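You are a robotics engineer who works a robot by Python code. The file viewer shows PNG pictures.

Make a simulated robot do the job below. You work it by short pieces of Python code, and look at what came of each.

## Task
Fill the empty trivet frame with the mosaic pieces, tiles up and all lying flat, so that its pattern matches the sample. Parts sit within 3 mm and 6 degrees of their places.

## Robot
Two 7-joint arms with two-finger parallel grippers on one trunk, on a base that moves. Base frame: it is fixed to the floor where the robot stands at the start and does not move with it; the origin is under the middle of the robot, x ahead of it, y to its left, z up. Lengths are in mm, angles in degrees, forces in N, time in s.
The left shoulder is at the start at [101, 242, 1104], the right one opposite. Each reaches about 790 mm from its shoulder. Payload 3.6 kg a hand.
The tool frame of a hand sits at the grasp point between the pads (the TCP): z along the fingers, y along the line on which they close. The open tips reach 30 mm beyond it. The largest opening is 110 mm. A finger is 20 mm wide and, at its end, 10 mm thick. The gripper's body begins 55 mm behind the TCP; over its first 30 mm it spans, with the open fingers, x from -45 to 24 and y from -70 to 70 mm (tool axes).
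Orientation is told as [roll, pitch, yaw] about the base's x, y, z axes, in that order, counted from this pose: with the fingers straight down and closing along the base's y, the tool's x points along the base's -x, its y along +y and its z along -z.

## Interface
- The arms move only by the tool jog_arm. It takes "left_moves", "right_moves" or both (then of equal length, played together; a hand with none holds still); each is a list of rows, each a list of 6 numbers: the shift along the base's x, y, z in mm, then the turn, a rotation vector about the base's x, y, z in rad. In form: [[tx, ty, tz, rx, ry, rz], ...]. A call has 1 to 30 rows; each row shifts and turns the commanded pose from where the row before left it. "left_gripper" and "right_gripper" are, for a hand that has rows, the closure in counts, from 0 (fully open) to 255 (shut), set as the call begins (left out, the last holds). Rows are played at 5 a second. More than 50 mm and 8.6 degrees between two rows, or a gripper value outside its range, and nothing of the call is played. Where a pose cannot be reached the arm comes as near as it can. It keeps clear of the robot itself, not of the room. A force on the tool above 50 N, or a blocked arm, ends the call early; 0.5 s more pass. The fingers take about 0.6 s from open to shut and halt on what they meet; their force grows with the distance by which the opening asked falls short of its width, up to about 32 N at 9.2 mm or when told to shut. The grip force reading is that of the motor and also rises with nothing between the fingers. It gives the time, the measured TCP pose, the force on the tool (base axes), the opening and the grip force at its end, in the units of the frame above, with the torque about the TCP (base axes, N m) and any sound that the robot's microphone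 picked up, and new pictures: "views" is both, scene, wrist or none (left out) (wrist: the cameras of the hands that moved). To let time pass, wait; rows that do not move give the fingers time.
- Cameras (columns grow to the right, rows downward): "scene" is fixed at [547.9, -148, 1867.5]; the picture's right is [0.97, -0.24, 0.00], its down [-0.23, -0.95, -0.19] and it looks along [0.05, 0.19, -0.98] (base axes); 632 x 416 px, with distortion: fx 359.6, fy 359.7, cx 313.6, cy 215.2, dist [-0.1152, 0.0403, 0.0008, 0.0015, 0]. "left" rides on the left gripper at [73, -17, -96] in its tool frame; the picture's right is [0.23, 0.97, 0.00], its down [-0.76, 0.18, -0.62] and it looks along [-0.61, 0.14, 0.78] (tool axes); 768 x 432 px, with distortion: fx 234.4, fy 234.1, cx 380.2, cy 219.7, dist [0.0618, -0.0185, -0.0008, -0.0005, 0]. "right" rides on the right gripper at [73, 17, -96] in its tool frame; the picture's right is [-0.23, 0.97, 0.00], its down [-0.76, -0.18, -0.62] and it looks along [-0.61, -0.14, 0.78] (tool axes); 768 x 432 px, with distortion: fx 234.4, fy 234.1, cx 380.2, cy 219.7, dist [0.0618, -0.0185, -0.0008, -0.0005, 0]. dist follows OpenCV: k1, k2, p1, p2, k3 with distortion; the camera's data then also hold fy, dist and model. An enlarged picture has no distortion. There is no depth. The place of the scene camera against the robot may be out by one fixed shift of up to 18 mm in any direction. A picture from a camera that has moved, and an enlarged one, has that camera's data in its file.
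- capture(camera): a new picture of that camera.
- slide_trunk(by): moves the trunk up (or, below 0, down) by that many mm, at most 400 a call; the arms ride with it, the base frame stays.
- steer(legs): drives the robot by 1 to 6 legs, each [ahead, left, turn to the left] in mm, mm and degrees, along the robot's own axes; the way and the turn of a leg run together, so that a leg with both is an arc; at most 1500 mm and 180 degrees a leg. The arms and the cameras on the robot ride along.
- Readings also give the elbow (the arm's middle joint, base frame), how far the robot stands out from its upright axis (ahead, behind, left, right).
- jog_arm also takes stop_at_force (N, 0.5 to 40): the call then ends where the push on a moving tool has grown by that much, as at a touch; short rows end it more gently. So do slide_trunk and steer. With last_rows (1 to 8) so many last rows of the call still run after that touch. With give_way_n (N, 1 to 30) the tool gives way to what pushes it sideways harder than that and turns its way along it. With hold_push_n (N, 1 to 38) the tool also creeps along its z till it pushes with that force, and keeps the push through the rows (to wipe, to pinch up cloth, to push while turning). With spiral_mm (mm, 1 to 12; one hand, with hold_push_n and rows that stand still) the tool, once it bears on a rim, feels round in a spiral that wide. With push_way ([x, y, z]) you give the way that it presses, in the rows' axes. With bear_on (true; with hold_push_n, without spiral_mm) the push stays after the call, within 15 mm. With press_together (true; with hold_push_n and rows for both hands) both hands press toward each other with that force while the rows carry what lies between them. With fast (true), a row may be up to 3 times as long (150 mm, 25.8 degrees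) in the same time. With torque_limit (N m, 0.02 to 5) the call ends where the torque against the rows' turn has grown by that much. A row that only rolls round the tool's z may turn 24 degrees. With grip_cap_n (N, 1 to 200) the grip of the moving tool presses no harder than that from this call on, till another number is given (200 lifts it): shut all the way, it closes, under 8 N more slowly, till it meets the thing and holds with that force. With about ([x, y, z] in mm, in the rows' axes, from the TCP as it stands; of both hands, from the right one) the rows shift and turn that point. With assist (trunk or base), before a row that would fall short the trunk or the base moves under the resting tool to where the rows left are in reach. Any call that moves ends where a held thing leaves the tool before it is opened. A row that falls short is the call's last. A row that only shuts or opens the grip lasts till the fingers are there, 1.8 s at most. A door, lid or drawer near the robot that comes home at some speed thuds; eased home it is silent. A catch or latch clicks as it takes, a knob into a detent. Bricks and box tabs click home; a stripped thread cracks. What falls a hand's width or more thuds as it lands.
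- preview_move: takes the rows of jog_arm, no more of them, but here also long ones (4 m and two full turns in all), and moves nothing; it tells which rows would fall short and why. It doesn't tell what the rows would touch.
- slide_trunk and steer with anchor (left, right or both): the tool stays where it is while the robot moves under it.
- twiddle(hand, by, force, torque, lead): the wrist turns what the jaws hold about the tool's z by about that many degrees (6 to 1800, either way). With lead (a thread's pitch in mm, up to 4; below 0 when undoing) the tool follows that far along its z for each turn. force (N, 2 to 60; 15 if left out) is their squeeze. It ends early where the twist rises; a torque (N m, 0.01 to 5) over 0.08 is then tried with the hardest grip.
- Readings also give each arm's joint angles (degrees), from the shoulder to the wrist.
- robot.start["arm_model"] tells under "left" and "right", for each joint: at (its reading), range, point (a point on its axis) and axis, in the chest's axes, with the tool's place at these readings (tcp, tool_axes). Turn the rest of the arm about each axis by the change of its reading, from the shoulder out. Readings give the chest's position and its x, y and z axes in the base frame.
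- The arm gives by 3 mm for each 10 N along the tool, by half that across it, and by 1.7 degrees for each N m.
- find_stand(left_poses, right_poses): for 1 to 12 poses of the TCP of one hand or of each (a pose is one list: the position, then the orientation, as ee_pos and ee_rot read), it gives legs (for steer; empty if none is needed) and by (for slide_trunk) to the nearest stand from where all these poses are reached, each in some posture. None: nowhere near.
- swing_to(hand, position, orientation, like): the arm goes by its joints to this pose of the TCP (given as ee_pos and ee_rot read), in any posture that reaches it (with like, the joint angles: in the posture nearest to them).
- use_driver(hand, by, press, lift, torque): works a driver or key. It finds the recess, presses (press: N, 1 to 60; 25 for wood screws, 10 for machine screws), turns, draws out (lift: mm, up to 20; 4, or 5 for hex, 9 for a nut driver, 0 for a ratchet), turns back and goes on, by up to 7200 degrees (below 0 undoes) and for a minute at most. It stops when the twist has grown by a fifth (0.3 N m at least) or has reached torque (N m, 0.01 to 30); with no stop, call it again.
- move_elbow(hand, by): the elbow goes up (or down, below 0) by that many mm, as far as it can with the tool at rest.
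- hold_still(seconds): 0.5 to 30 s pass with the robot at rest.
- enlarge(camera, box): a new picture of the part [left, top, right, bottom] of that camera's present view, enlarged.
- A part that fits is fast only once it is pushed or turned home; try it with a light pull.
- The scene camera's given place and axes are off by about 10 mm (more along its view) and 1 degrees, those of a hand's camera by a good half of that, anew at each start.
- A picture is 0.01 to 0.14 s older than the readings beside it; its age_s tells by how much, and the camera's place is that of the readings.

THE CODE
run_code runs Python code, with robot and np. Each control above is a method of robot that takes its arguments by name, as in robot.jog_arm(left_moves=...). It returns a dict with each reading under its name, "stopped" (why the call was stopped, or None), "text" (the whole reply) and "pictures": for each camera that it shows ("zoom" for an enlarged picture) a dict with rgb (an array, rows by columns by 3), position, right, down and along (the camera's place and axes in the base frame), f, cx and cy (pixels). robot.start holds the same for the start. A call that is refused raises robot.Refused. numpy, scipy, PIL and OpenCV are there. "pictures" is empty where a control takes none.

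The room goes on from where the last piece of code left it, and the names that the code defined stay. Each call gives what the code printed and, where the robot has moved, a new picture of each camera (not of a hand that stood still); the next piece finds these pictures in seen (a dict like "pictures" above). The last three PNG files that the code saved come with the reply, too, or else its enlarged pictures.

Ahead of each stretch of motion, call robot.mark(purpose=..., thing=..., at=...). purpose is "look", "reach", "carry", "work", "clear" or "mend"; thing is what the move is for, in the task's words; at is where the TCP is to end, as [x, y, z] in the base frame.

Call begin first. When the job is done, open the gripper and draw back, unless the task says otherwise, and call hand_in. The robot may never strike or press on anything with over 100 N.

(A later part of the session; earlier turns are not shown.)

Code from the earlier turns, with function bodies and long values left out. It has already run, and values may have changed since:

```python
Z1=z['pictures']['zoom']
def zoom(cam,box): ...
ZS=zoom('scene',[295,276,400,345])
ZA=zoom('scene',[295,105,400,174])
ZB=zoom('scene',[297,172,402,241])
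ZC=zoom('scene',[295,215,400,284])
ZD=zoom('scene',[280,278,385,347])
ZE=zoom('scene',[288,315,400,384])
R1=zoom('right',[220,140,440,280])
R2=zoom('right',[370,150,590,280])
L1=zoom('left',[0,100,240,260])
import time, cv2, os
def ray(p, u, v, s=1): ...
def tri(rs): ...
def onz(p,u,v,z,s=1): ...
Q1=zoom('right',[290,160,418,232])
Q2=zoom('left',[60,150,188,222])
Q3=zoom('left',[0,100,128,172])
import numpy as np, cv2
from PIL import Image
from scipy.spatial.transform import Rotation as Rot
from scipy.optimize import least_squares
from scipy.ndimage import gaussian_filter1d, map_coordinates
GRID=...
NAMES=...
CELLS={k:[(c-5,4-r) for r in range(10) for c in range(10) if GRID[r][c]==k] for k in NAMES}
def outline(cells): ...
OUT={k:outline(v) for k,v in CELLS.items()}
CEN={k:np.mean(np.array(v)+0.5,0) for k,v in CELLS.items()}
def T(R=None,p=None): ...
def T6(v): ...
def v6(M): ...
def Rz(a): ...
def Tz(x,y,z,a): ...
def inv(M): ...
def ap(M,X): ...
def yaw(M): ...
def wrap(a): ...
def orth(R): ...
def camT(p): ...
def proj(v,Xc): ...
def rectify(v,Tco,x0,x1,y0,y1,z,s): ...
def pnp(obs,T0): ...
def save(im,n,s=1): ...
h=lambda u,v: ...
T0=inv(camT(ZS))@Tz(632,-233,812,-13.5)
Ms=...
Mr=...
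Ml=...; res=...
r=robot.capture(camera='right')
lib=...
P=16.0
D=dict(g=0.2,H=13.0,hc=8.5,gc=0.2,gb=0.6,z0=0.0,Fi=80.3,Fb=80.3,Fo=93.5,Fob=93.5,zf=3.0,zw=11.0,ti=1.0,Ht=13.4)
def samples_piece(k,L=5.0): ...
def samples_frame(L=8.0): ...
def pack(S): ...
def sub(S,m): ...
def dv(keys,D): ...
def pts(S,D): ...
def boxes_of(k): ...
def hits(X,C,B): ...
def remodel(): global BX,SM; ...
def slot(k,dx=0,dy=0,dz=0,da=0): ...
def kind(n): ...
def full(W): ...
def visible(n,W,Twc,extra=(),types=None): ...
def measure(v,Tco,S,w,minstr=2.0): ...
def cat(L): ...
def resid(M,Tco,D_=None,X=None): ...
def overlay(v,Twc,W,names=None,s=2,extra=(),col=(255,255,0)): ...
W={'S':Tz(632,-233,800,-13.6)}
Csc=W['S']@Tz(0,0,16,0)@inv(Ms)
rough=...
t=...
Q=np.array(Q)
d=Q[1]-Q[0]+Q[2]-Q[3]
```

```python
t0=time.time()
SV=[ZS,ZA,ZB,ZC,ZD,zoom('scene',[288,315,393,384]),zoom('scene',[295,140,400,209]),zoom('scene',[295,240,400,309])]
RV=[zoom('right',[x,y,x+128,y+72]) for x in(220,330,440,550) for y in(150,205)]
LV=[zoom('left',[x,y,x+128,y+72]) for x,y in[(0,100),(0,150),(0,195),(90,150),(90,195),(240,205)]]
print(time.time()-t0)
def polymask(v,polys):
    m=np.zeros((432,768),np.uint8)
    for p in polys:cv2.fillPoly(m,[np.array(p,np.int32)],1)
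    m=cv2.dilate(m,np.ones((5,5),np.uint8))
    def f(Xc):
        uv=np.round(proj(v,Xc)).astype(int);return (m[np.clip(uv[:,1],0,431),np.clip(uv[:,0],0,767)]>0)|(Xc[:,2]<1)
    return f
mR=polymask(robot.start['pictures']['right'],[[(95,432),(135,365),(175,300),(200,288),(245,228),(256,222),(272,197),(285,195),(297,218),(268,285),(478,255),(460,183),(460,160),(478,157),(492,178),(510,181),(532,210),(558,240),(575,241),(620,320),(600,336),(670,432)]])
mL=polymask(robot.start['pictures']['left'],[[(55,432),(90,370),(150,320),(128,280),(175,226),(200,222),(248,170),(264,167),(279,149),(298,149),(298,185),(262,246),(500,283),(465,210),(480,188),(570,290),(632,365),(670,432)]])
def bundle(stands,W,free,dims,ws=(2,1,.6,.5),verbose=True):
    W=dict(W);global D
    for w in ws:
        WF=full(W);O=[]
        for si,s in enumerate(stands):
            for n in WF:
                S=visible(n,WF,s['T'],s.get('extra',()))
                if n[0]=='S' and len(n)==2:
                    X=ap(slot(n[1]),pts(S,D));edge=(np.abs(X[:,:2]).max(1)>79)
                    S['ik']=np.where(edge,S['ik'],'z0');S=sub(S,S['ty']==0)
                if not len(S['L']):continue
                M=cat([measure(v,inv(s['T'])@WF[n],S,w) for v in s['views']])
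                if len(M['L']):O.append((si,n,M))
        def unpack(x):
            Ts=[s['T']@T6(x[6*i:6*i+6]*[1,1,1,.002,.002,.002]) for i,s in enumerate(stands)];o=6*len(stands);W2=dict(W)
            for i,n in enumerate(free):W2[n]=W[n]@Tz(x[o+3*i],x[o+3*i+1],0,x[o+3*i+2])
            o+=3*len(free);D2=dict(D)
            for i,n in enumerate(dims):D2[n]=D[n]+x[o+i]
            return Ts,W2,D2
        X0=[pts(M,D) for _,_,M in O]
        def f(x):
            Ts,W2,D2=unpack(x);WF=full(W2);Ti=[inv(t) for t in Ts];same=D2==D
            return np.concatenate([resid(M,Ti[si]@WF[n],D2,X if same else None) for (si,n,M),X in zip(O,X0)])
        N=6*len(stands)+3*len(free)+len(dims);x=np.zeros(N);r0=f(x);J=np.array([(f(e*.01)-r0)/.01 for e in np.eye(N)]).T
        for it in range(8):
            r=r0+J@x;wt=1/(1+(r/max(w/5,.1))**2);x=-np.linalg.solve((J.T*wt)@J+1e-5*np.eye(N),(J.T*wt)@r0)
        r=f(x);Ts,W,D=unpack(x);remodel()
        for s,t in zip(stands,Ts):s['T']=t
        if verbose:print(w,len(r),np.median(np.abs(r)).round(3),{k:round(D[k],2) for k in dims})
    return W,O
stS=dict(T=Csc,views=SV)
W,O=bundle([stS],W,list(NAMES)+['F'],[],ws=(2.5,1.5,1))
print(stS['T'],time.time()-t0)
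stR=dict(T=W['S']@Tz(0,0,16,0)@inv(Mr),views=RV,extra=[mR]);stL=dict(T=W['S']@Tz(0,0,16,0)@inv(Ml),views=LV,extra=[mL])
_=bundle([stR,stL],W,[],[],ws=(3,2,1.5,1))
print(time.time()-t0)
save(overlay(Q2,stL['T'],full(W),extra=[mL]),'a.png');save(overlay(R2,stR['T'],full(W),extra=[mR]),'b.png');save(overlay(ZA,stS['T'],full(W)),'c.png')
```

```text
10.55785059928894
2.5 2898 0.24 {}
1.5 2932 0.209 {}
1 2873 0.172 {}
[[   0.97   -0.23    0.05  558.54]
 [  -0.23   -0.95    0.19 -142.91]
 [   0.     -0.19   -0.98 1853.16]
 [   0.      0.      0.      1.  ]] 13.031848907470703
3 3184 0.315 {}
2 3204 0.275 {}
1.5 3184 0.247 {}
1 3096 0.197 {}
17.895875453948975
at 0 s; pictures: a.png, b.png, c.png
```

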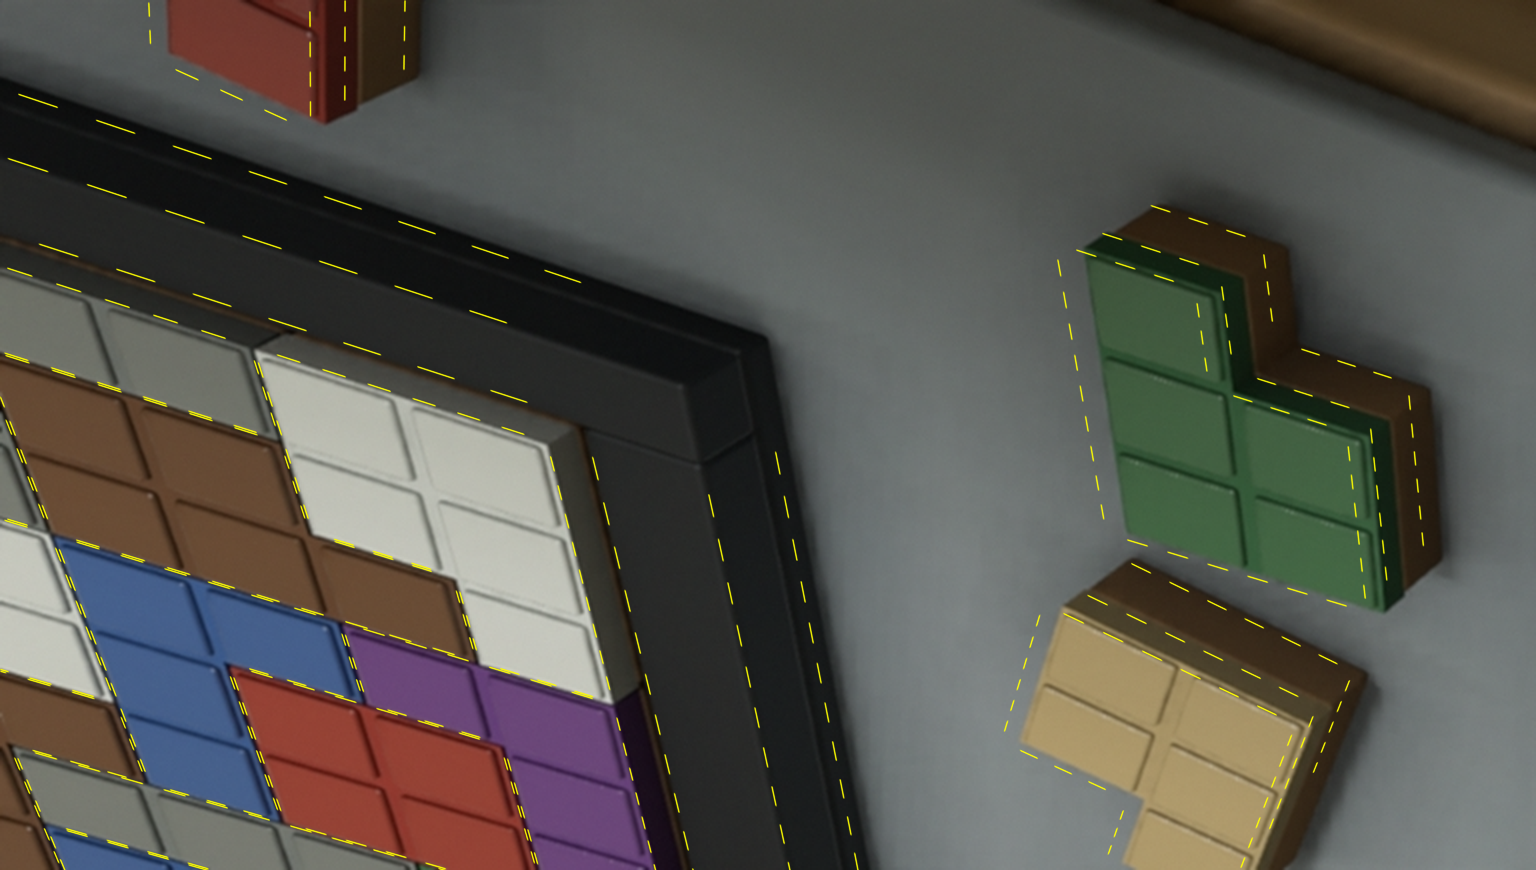

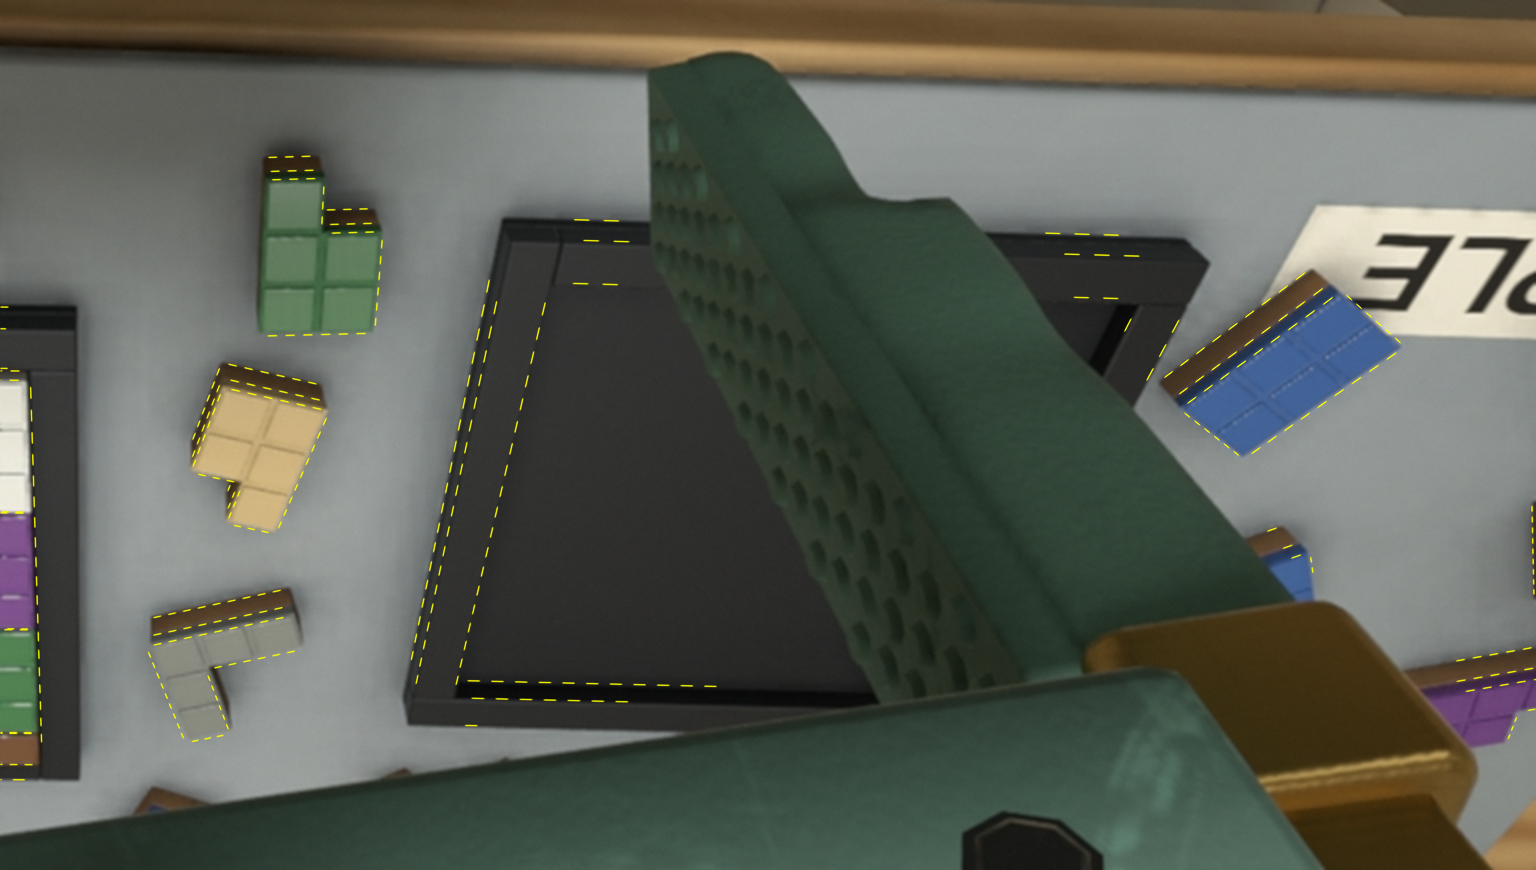

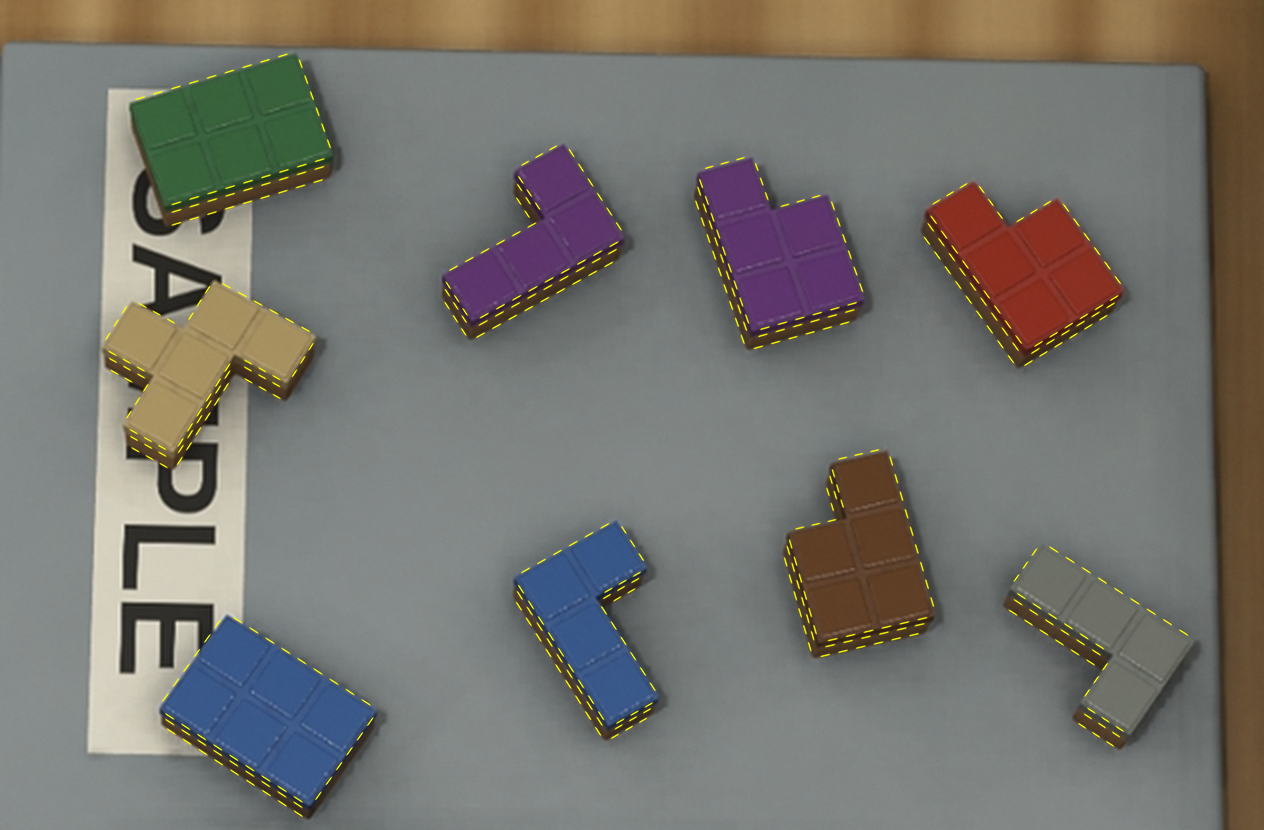

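```python
t0=time.time()
D.update(H=12,hc=8,zf=5,zw=12.5);remodel()
for s in(stR,stL,stS): s['T']=Tz(0,0,1,0)@s['T']
W,O=bundle([stS],W,list(NAMES)+['F'],[],ws=(1.5,1))
W,O=bundle([stS,stR,stL],W,list(NAMES)+['F'],['H','zf','zw','hc'],ws=(2.5,2,1.5,1.5))
W,O=bundle([stS,stR,stL],W,list(NAMES)+['F'],['H','zf','zw','hc','g','gb','Fi','Fo','Fob','Fb'],ws=(1.2,1,.8,.7,.6))
print(time.time()-t0)
save(overlay(Q2,stL['T'],full(W),extra=[mL]),'a.png');save(overlay(R2,stR['T'],full(W),extra=[mR]),'b.png');save(overlay(ZB,stS['T'],full(W)),'c.png')
```

```text
1.5 2915 0.2 {}
1 2845 0.175 {}
2.5 6094 0.17 {'H': np.float64(12.8), 'zf': np.float64(5.2), 'zw': np.float64(13.46), 'hc': np.float64(9.18)}
2 6168 0.171 {'H': np.float64(12.7), 'zf': np.float64(5.26), 'zw': np.float64(13.54), 'hc': np.float64(9.0)}
1.5 6214 0.149 {'H': np.float64(12.74), 'zf': np.float64(5.19), 'zw': np.float64(13.59), 'hc': np.float64(8.98)}
1.5 6206 0.143 {'H': np.float64(12.77), 'zf': np.float64(5.17), 'zw': np.float64(13.57), 'hc': np.float64(8.99)}
1.2 6201 0.112 {'H': np.float64(12.67), 'zf': np.float64(5.09), 'zw': np.float64(13.49), 'hc': np.float64(8.83), 'g': np.float64(0.26), 'gb': np.float64(0.46), 'Fi': np.float64(80.35), 'Fo': np.float64(93.81), 'Fob': np.float64(93.53), 'Fb': np.float64(80.39)}
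1 6256 0.101 {'H': np.float64(12.71), 'zf': np.float64(5.02), 'zw': np.float64(13.35), 'hc': np.float64(8.84), 'g': np.float64(0.27), 'gb': np.float64(0.47), 'Fi': np.float64(80.36), 'Fo': np.float64(93.85), 'Fob': np.float64(93.57), 'Fb': np.float64(80.4)}
0.8 6229 0.092 {'H': np.float64(12.73), 'zf': np.float64(4.97), 'zw': np.float64(13.26), 'hc': np.float64(8.85), 'g': np.float64(0.26), 'gb': np.float64(0.46), 'Fi': np.float64(80.41), 'Fo': np.float64(93.87), 'Fob': np.float64(93.6), 'Fb': np.float64(80.41)}
0.7 6249 0.087 {'H': np.float64(12.76), 'zf': np.float64(4.93), 'zw': np.float64(13.27), 'hc': np.float64(8.87), 'g': np.float64(0.26), 'gb': np.float64(0.46), 'Fi': np.float64(80.43), 'Fo': np.float64(93.88), 'Fob': np.float64(93.6), 'Fb': np.float64(80.44)}
0.6 6234 0.083 {'H': np.float64(12.79), 'zf': np.float64(4.91), 'zw': np.float64(13.29), 'hc': np.float64(8.9), 'g': np.float64(0.25), 'gb': np.float64(0.47), 'Fi': np.float64(80.46), 'Fo': np.float64(93.87), 'Fob': np.float64(93.59), 'Fb': np.float64(80.44)}
18.514689922332764
at 0 s; pictures: a.png, b.png, c.png
```

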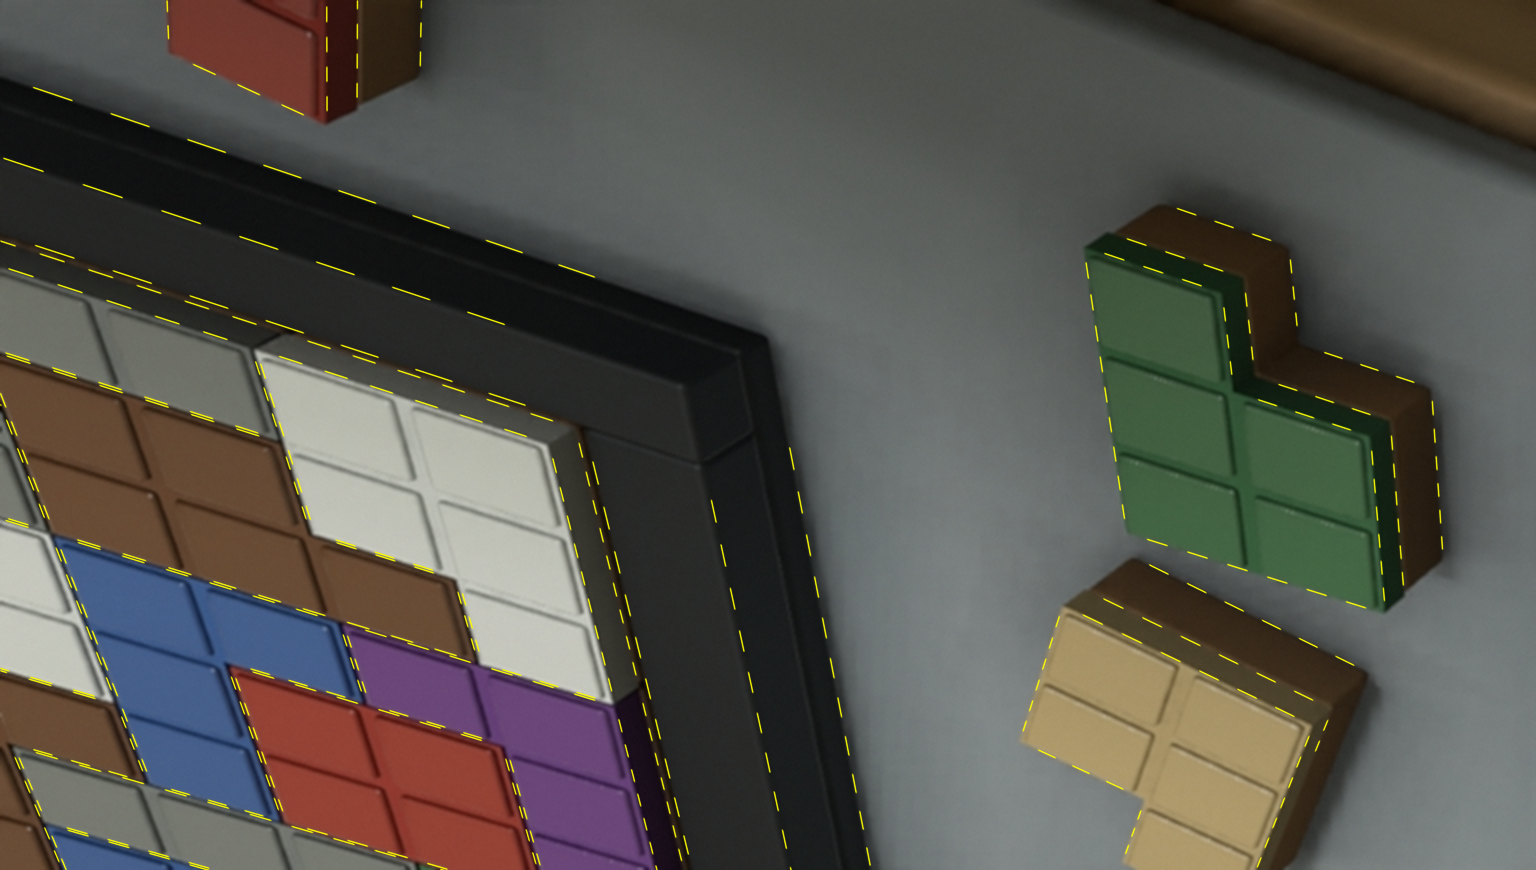

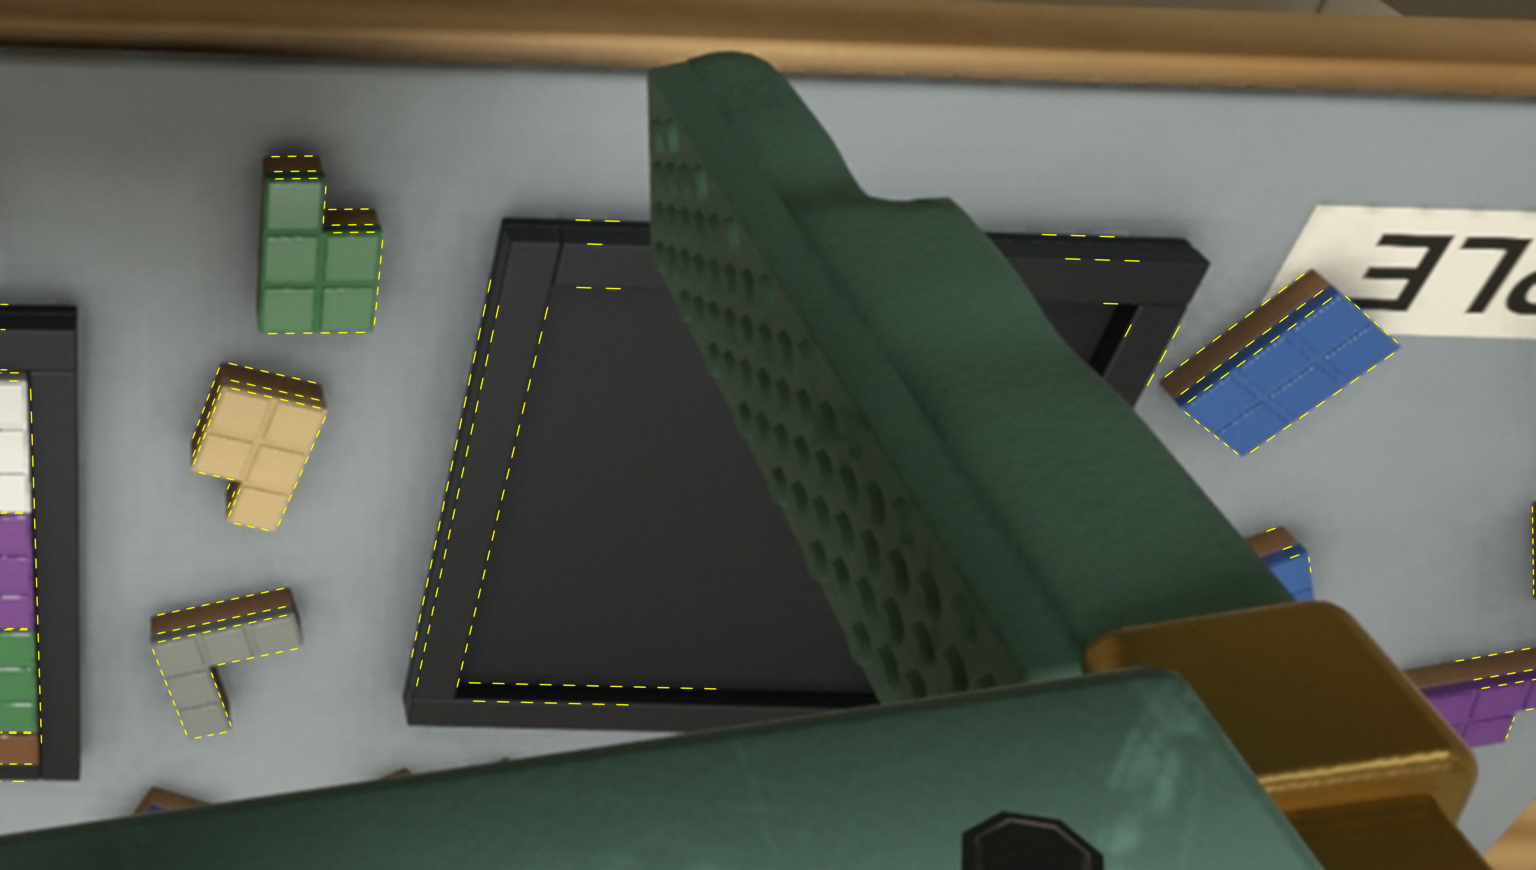

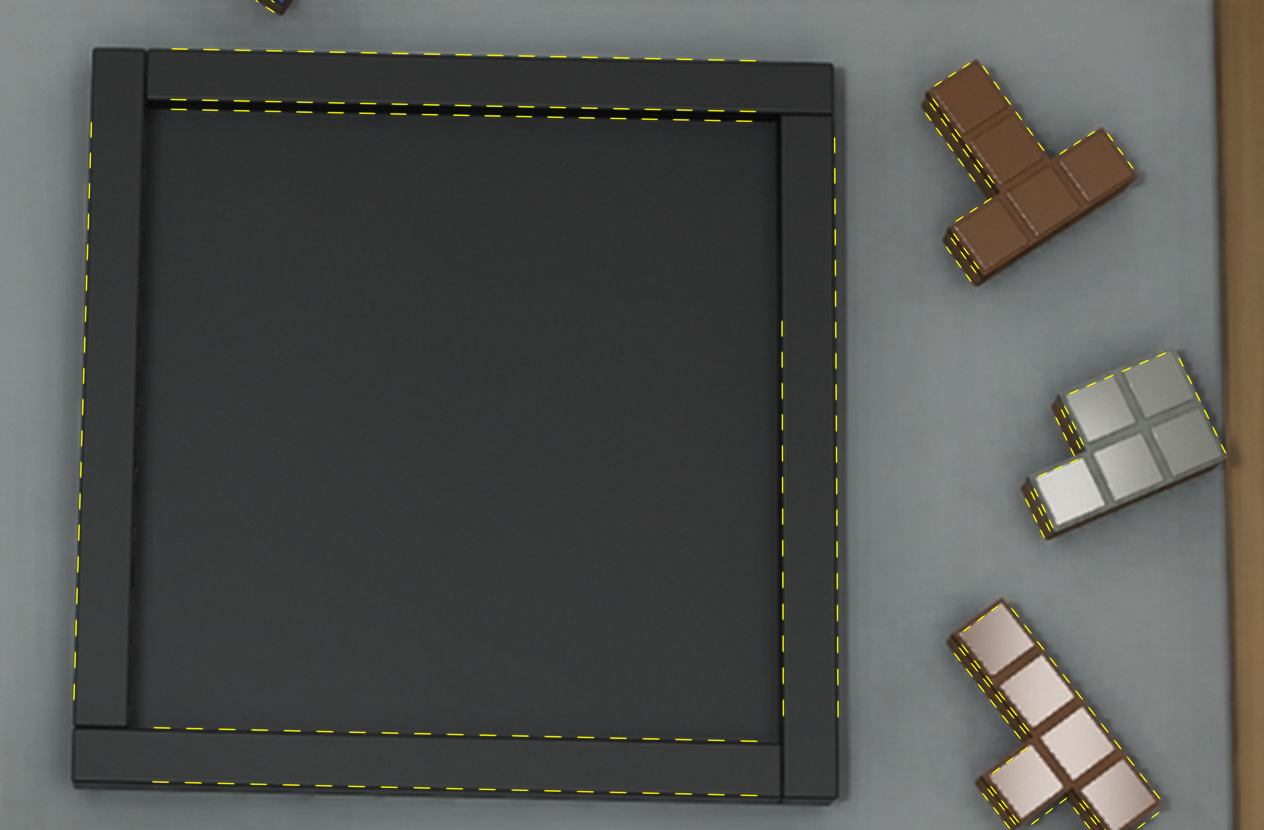

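```python
def cmpz(a,b):
    Hh,Ww=a['rgb'].shape[:2];U,V=np.meshgrid(np.arange(Ww),np.arange(Hh))
    X=np.stack([(U-a['cx'])/a['f'],(V-a['cy'])/a['f'],np.ones_like(U)],-1);uv=proj(b,X).astype(np.float32)
    B=cv2.remap(b['rgb'],uv[...,0],uv[...,1],cv2.INTER_CUBIC);m=(uv[...,0]>4)&(uv[...,1]>4)&(uv[...,0]<b['rgb'].shape[1]-5)&(uv[...,1]<b['rgb'].shape[0]-5)
    ys,xs=np.where(m);sl=(slice(ys.min(),ys.max()),slice(xs.min(),xs.max()))
    A=a['rgb'][sl].mean(2).astype(np.float32);B=B[sl].mean(2).astype(np.float32)
    cc,M=cv2.findTransformECC(A,B,np.eye(2,3,dtype=np.float32),cv2.MOTION_AFFINE,(3,100,1e-7),None,5)
    hh,ww=A.shape;c=np.array([[0,0,1],[ww,0,1],[0,hh,1],[ww,hh,1]]);print(A.shape,round(cc,3),(c@M.T-c[:,:2]).ravel())
cmpz(ZS,ZD);cmpz(ZB,ZC);cmpz(ZB,SV[6]);cmpz(Z1,ZB);cmpz(R1,Q1);cmpz(RV[0],Q1);cmpz(RV[2],Q1);cmpz(L1,Q2);cmpz(Q3,Q2);cmpz(R1,robot.start['pictures']['right'])
W,O=bundle([stS,stR,stL],W,list(NAMES)+['F'],['H','zf','zw','hc','g','gb','Fi','Fo','Fob','Fb'],ws=(1,1,.8,.8,.7,.7,.6,.6))
for s,n in((stS,ZS),(stR,R1),(stL,L1)):
    print(camT(n)@inv(s['T'])@W['F'],np.degrees(v6(camT(n)@inv(s['T']))[3:]))
WF=full(W)
for si,n,M in O:
    if n in 'FS' :
        r=resid(M,inv([stS,stR,stL][si]['T'])@WF[n])
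        for ty in(10,11,12,13):
            for a in((1,0),(0,1),(-1,0),(0,-1)):
                m=(M['ty']==ty)&(M['n']@a>.9)
                if m.sum()>3:print(si,n,ty,a,m.sum(),np.median(r[m]).round(2),r[m].std().round(2),np.median(M['st'][m]).round(0))
```

```text
(398, 537) 0.997 [ 0.12  0.04 -0.58 -0.08 -0.05 -0.3  -0.75 -0.42]
(150, 615) 0.997 [ 0.08 -0.33  0.08 -0.32 -0.18 -0.45 -0.18 -0.43]
(218, 617) 0.999 [-0.1  -0.06 -0.49 -0.15  0.02 -0.34 -0.37 -0.43]
(183, 282) 0.992 [-0.01  0.15  0.3   0.09  0.02  0.45  0.33  0.39]
(220, 393) 0.997 [ 0.2   0.49  0.18  0.59  0.31 -0.02  0.29  0.09]
(370, 349) 0.997 [-0.04  0.11  0.03  0.18 -0.07  0.35  0.01  0.43]
(369, 524) 0.998 [ 0.18  0.09  0.19  0.25  0.18 -0.09  0.19  0.07]
(190, 339) 0.997 [ 0.27  0.14  0.43  0.41 -0.01  0.06  0.16  0.32]
(134, 395) 0.999 [-0.72 -0.1   0.89  0.57 -0.78 -0.06  0.83  0.61]
(434, 767) 0.983 [-1.5  -1.15 -0.8  -1.01 -1.32 -0.82 -0.62 -0.69]
1 6313 0.096 {'H': np.float64(12.78), 'zf': np.float64(4.96), 'zw': np.float64(13.23), 'hc': np.float64(8.88), 'g': np.float64(0.25), 'gb': np.float64(0.47), 'Fi': np.float64(80.42), 'Fo': np.float64(93.88), 'Fob': np.float64(93.66), 'Fb': np.float64(80.42)}
1 6254 0.096 {'H': np.float64(12.76), 'zf': np.float64(4.98), 'zw': np.float64(13.23), 'hc': np.float64(8.87), 'g': np.float64(0.25), 'gb': np.float64(0.46), 'Fi': np.float64(80.41), 'Fo': np.float64(93.89), 'Fob': np.float64(93.65), 'Fb': np.float64(80.41)}
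0.8 6234 0.091 {'H': np.float64(12.75), 'zf': np.float64(4.94), 'zw': np.float64(13.25), 'hc': np.float64(8.85), 'g': np.float64(0.25), 'gb': np.float64(0.46), 'Fi': np.float64(80.44), 'Fo': np.float64(93.89), 'Fob': np.float64(93.64), 'Fb': np.float64(80.44)}
0.8 6232 0.09 {'H': np.float64(12.77), 'zf': np.float64(4.92), 'zw': np.float64(13.27), 'hc': np.float64(8.87), 'g': np.float64(0.25), 'gb': np.float64(0.46), 'Fi': np.float64(80.47), 'Fo': np.float64(93.88), 'Fob': np.float64(93.64), 'Fb': np.float64(80.45)}
0.7 6279 0.088 {'H': np.float64(12.79), 'zf': np.float64(4.93), 'zw': np.float64(13.29), 'hc': np.float64(8.89), 'g': np.float64(0.25), 'gb': np.float64(0.47), 'Fi': np.float64(80.48), 'Fo': np.float64(93.88), 'Fob': np.float64(93.63), 'Fb': np.float64(80.46)}
0.7 6276 0.089 {'H': np.float64(12.79), 'zf': np.float64(4.95), 'zw': np.float64(13.31), 'hc': np.float64(8.89), 'g': np.float64(0.25), 'gb': np.float64(0.47), 'Fi': np.float64(80.5), 'Fo': np.float64(93.88), 'Fob': np.float64(93.62), 'Fb': np.float64(80.46)}
0.6 6268 0.085 {'H': np.float64(12.8), 'zf': np.float64(4.99), 'zw': np.float64(13.35), 'hc': np.float64(8.9), 'g': np.float64(0.25), 'gb': np.float64(0.47), 'Fi': np.float64(80.5), 'Fo': np.float64(93.88), 'Fob': np.float64(93.59), 'Fb': np.float64(80.45)}
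0.6 6274 0.084 {'H': np.float64(12.78), 'zf': np.float64(4.98), 'zw': np.float64(13.37), 'hc': np.float64(8.89), 'g': np.float64(0.25), 'gb': np.float64(0.47), 'Fi': np.float64(80.5), 'Fo': np.float64(93.87), 'Fob': np.float64(93.57), 'Fb': np.float64(80.46)}
[[  0.97   0.26  -0.01 665.44]
 [ -0.26   0.97   0.01  62.02]
 [  0.01  -0.01   1.   808.48]
 [  0.     0.     0.     1.  ]] [-0.69 -0.34 -0.09]
[[  0.97   0.26  -0.   679.6 ]
 [ -0.26   0.97  -0.    64.73]
 [  0.     0.     1.   806.43]
 [  0.     0.     0.     1.  ]] [ 0.04 -0.26 -0.07]
[[  0.97   0.25   0.01 670.8 ]
 [ -0.25   0.97  -0.01  84.24]
 [ -0.01   0.01   1.   799.38]
 [  0.     0.     0.     1.  ]] [0.65 0.61 0.68]
0 S 10 (1, 0) 46 0.03 0.2 32.0
0 S 10 (-1, 0) 53 -0.19 0.06 18.0
0 S 10 (0, -1) 57 0.12 0.05 27.0
0 S 12 (1, 0) 53 -0.17 0.14 15.0
0 S 12 (0, 1) 38 -0.06 0.08 27.0
0 S 12 (-1, 0) 53 -0.01 0.06 13.0
0 S 12 (0, -1) 57 -0.11 0.12 30.0
0 F 10 (1, 0) 18 -0.15 0.04 16.0
0 F 10 (0, 1) 38 0.05 0.06 20.0
0 F 10 (0, -1) 38 0.07 0.11 9.0
0 F 11 (0, 1) 38 0.01 0.06 14.0
0 F 12 (1, 0) 34 -0.19 0.1 15.0
0 F 12 (0, 1) 38 0.02 0.06 34.0
0 F 12 (-1, 0) 34 -0.2 0.05 26.0
0 F 12 (0, -1) 38 0.27 0.12 12.0
1 S 10 (0, 1) 23 -0.15 0.04 9.0
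1 S 10 (-1, 0) 19 -0.24 0.1 8.0
1 S 12 (1, 0) 23 0.26 0.04 36.0
1 S 12 (-1, 0) 19 0.14 0.04 13.0
1 S 12 (0, -1) 5 0.22 0.01 31.0
1 S 13 (-1, 0) 20 0.03 0.04 16.0
1 F 10 (1, 0) 10 0.37 0.03 14.0
1 F 10 (0, -1) 24 0.0 0.17 3.0
1 F 11 (1, 0) 15 0.03 0.05 6.0
1 F 12 (-1, 0) 5 0.08 0.03 4.0
1 F 12 (0, -1) 22 -0.41 0.34 7.0
1 F 13 (-1, 0) 7 -0.13 0.05 19.0
1 F 13 (0, -1) 23 -0.33 0.06 19.0
2 S 10 (0, 1) 51 -0.03 0.06 9.0
2 S 10 (-1, 0) 22 0.16 0.06 8.0
2 S 12 (1, 0) 25 0.16 0.03 40.0
2 S 12 (0, 1) 42 0.47 0.04 6.0
2 S 12 (-1, 0) 26 0.07 0.03 8.0
2 S 12 (0, -1) 6 0.1 0.0 37.0
2 S 13 (0, 1) 28 0.01 0.02 11.0
2 S 13 (-1, 0) 29 0.02 0.03 17.0
2 F 12 (-1, 0) 5 -0.04 0.01 14.0
2 F 12 (0, -1) 8 -0.0 0.02 31.0
2 F 13 (-1, 0) 5 -0.04 0.01 22.0
at 0 s; pictures: none, as the robot has not moved
```

```python
def zoom(cam,box):
    v=robot.enlarge(camera=cam,box=[int(b) for b in box])['pictures']['zoom'];v=dict(v);v['cx']-=.5;v['cy']-=.5;return v
for v in SV+RV+LV: v['cx']-=.5;v['cy']-=.5
FR0=[zoom('right',[220,185,348,257]),zoom('right',[430,145,558,217])];FL0=[zoom('left',[215,140,343,212]),zoom('left',[435,180,563,252])]
save(np.vstack([np.hstack([v['rgb'] for v in FR0]),np.hstack([v['rgb'] for v in FL0])]),'a.png')
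save(zoom('scene',[60,150,330,328])['rgb'],'b.png',2)
Tt=Tz(0,0,0,-14.6)
for k in W: print(k,NAMES.get(k),(inv(Tt)@W[k])[:2,3],round(yaw(inv(W['F'])@W[k]),1))
lp=[[*W[k][:2,3],845,0,0,-15] for k in 'cqirF'];rp=[[*W[k][:2,3],845,0,0,-15] for k in 'amojdF']
print(robot.find_stand(left_poses=np.array(lp).tolist(),right_poses=np.array(rp).tolist()))
```

```text
S None [670.32 -66.17] 1.4
c green block [568.75 531.09] 19.2
p tan F [561.63 465.64] 61.0
s blue block [581.31 367.3 ] 57.1
b purple L [651.49 501.09] -148.5
u purple P [715.48 498.79] -72.3
q red P [781.54 495.48] 123.3
h blue L [665.61 393.89] -58.3
e brown P [736.6  412.01] 14.7
i grey L [800.25 390.98] -123.7
l brown T [779.42 299.5 ] 124.6
r grey P [805.07 229.41] 114.6
d brown Y [784.54 155.81] 37.3
t green P [553.71  89.33] 3.0
n tan P [616.95  79.48] -13.2
g grey V [706.22  72.77] 18.5
j blue square [800.73  61.74] -22.0
o red L [529.32 -25.  ] -9.6
k white square [543.06 -95.42] -4.5
m white Y [ 547.48 -197.96] -83.4
f red square [ 696.49 -207.36] 38.3
a white P [ 779.36 -208.96] 90.9
F None [638.04 233.78] 0.0
{'stopped': None, 'text': 'legs: [[375.0, 75.0, 0.0], [0.0, 0.0, -30.0]]\nby: 100.0', 'legs': [[375.0, 75.0, 0.0], [0.0, 0.0, -30.0]], 'by': 100.0, 'pictures': {}}
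at 0 s; pictures: scene, a.png, b.png
```

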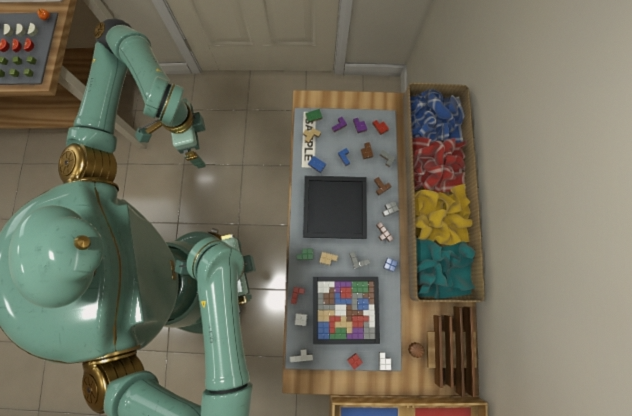

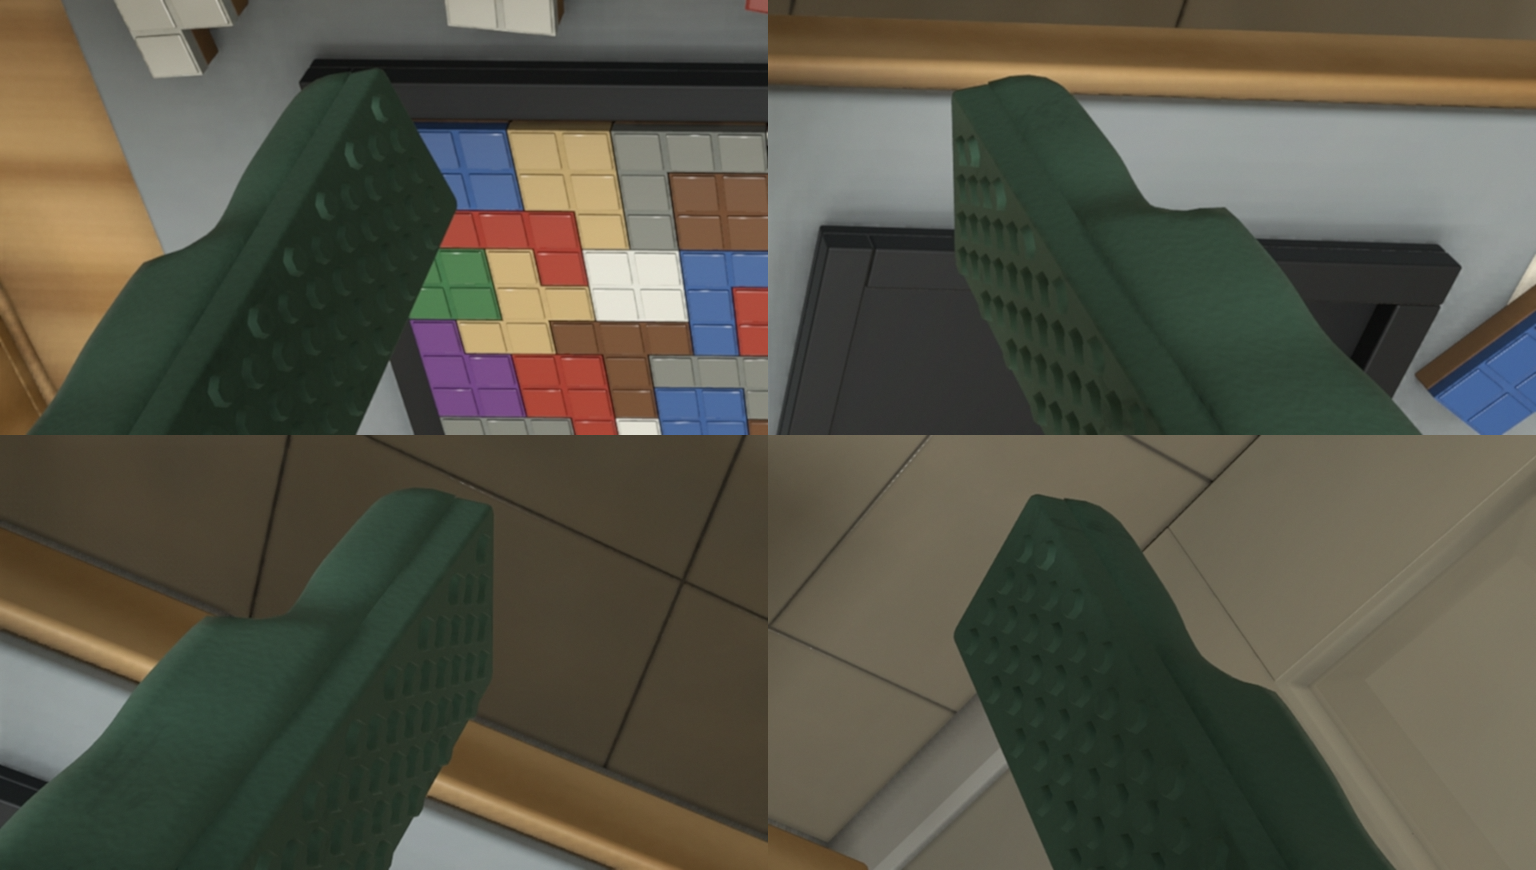

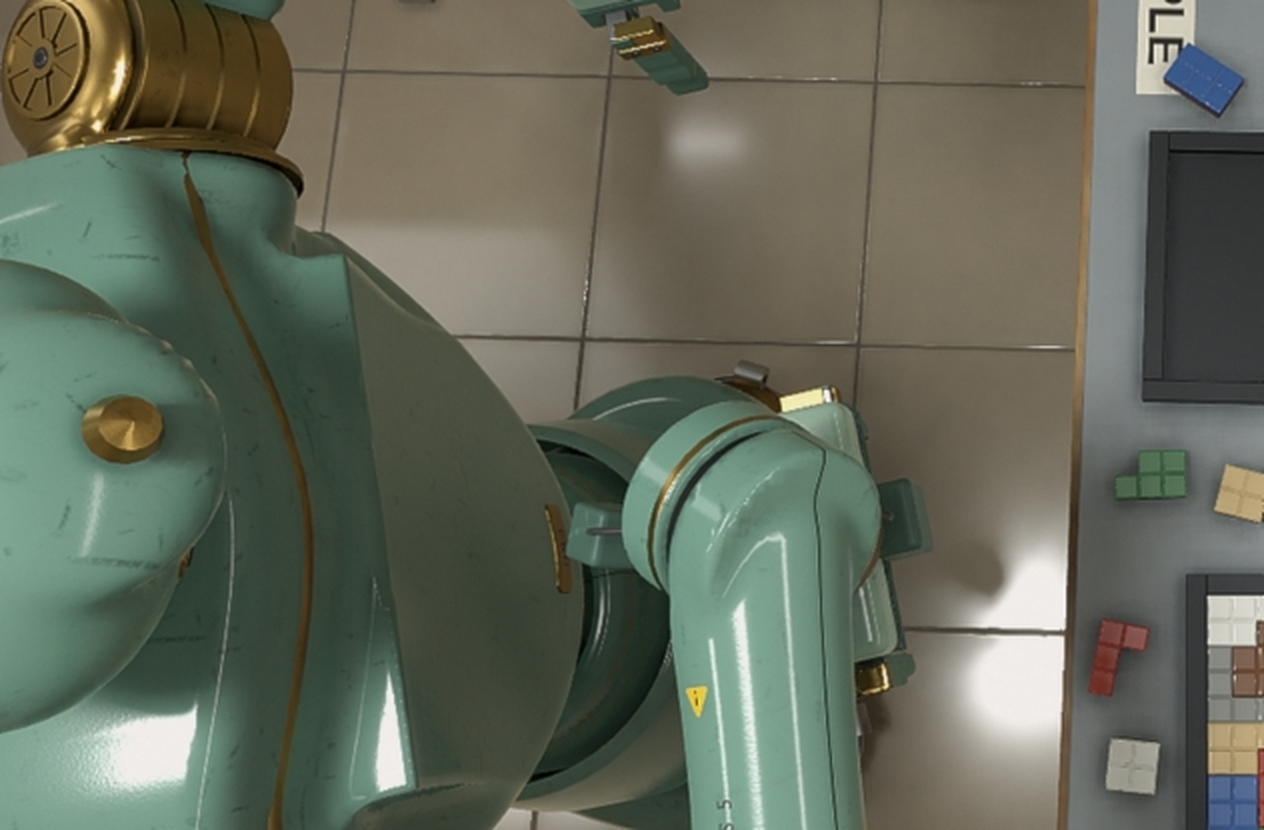

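```python
lib=r'''
AM=robot.start['arm_model']
for s_ in AM:
    m=AM[s_];m['Pn']=np.array(m['point']);m['An']=np.array(m['axis']);m['An']/=np.linalg.norm(m['An'],axis=1)[:,None]
    m['K']=np.array([np.cross(np.eye(3),a) for a in m['An']]);m['K2']=m['K']@m['K'];m['R0']=orth(np.array(m['tool_axes']));m['lim']=np.array(m['range'])
def fk(side,q):
    m=AM[side];R=np.eye(3);t=np.zeros(3);Ps=np.zeros((7,3));As=np.zeros((7,3));d=np.radians(np.array(q)-m['at'])
    for i in range(7):
        Ps[i]=R@m['Pn'][i]+t;As[i]=R@m['An'][i];Ri=np.eye(3)+np.sin(d[i])*m['K'][i]+(1-np.cos(d[i]))*m['K2'][i]
        R=R@Ri;t=Ps[i]-R@m['Pn'][i]
    return T(R@m['R0'],R@m['tcp']+t),Ps,As
def chestT(r): return T(orth(np.array(r['chest axes']).T),r['chest position'])
R00=np.diag([-1.,1,-1])
def eeT(r,s): return T(Rot.from_euler('xyz',r[s+'_ee_rot'],degrees=True).as_matrix()@R00,r[s+'_ee_pos'])
def tool(x,y,z,a): return T(Rz(a)@R00,[x,y,z])
def rpy(M): return Rot.from_matrix(M[:3,:3]@R00).as_euler('xyz',degrees=True)
def show(M): return np.r_[M[:3,3],rpy(M)]
def ik(side,G,q,n=30,mid=0.0):
    m=AM[side];q=np.array(q,float);lo,hi=m['lim'].T
    for it in range(n):
        M,Ps,As=fk(side,q);e=np.r_[G[:3,3]-M[:3,3],200*cv2.Rodrigues(G[:3,:3]@M[:3,:3].T)[0].ravel()]
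        if np.linalg.norm(e)<.05 and (it>1 or not mid):break
        J=np.r_[np.cross(As,M[:3,3]-Ps).T,200*As.T];w=np.ones(7)
        for _ in range(3):
            Jp=(J*w).T@np.linalg.inv((J*w)@J.T+30*np.eye(6));dq=np.degrees(Jp@e)
            if mid and it<2: dq+=(np.eye(7)-Jp@J)@(w*-mid*((2*q-lo-hi)/(hi-lo))**7)
            dq*=min(1,15/max(np.abs(dq).max(),1e-9));b=((q>=hi)&(dq>0))|((q<=lo)&(dq<0))
            if not b.any():break
            w[b]=0
        q=np.clip(q+dq,lo,hi)
    return q,np.linalg.norm(e)
'''
open('lib2.py','w').write(lib); exec(lib)
r0=robot.start;Ch0=chestT(r0)
for s in('left','right'):
    M,Ps,As=fk(s,r0[s+'_joint angles']);print(show(Ch0@M),np.linalg.norm(Ps[3]-Ps[1]),np.linalg.norm(Ps[5]-Ps[3]),np.linalg.norm(M[:3,3]-Ps[5]))
def track(side,Ch,q,G1,dyaw=None,mid=2.0):
    G0=Ch@fk(side,q)[0];a0=rpy(G0)[2];da=wrap(rpy(G1)[2]-a0) if dyaw is None else dyaw
    n=int(max(np.linalg.norm(G1[:3,3]-G0[:3,3])/30,abs(da)/8))+1;worst=0
    for s in np.arange(1,n+1)/n:
        q,e=ik(side,inv(Ch)@tool(*(G0[:3,3]*(1-s)+G1[:3,3]*s),a0+da*s),q,15,mid);worst=max(worst,e)
    return q,worst
for ub,vb in((190,170),):
  Ch=Tt@Tz(ub,vb,0,0)@Ch0
  for side,ks in(('left','Fcsqir'),('right','Fmotadj')):
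    for k in ks:
        q,e=track(side,Ch,r0[side+'_joint angles'],tool(*W[k][:2,3],850,-15));rng=[]
        for sg in(-1,1):
            qq=q;a=0
            while abs(a)<270:
                q2,e2=track(side,Ch,qq,tool(*W[k][:2,3],850,-15+a+sg*10))
                if e2>1:break
                a+=sg*10;qq=q2
            rng.append(a)
        print(side,k,round(e,1),q.round(0),ap(inv(Tt)@Ch,fk(side,q)[1][3]).round(0),rng)
```

```text
[ 350.18  270.37 1052.26   -0.01   26.38    0.02] 313.3782368497032 289.4550248952145 189.99973684921622
[ 405.23  -72.28 1085.2    -0.04   26.25    0.  ] 313.43862376654704 289.534575548727 190.05162456718668
left F 30.2 [ 114.   20. -117.  126.   83.  -88.  139.] [ 591.  493. 1145.] [-270, 70]
left c 36.8 [ 119.   98. -127.  144.   71.  -74.   76.] [ 276.  723. 1080.] [-270, 0]
left s 41.4 [ 119.   47. -129.  144.   72.  -84.  131.] [ 518.  624. 1147.] [0, 0]
left q 19.7 [ 91.  60. -90. 102.  83. -74.  69.] [ 468.  667. 1066.] [-270, 110]
left i 20.3 [ 92.  45. -90.  99.  82. -82.  84.] [ 529.  610. 1056.] [-270, 100]
left r 21.9 [ 95.  19. -94.  88.  83. -89. 100.] [ 592.  487. 1057.] [-140, 90]
right F 0.0 [ 113.   -4. -113.  105. -138.   88.  -90.] [ 599.  -24. 1143.] [-270, 80]
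right m 39.1 [  67.  101.  -79.  144. -146.   63. -140.] [ 271. -384. 1125.] [0, 0]
right o 50.4 [  92.   49. -102.  144. -164.  111. -117.] [ 514. -287. 1054.] [0, 0]
right t 0.0 [ 116.   16. -121.  141. -155.   96.  -76.] [ 594. -133. 1157.] [-270, 20]
right a 0.0 [ 112.   63. -116.   99. -124.   59. -151.] [ 455. -339. 1114.] [-270, 10]
right d 0.0 [ 108.   10. -112.   87. -133.   76. -115.] [ 603.  -97. 1121.] [-100, 50]
right j 0.0 [ 109.   24. -113.   94. -134.   73. -120.] [ 587. -176. 1121.] [-130, 40]
at 0 s; pictures: none, as the robot has not moved
```

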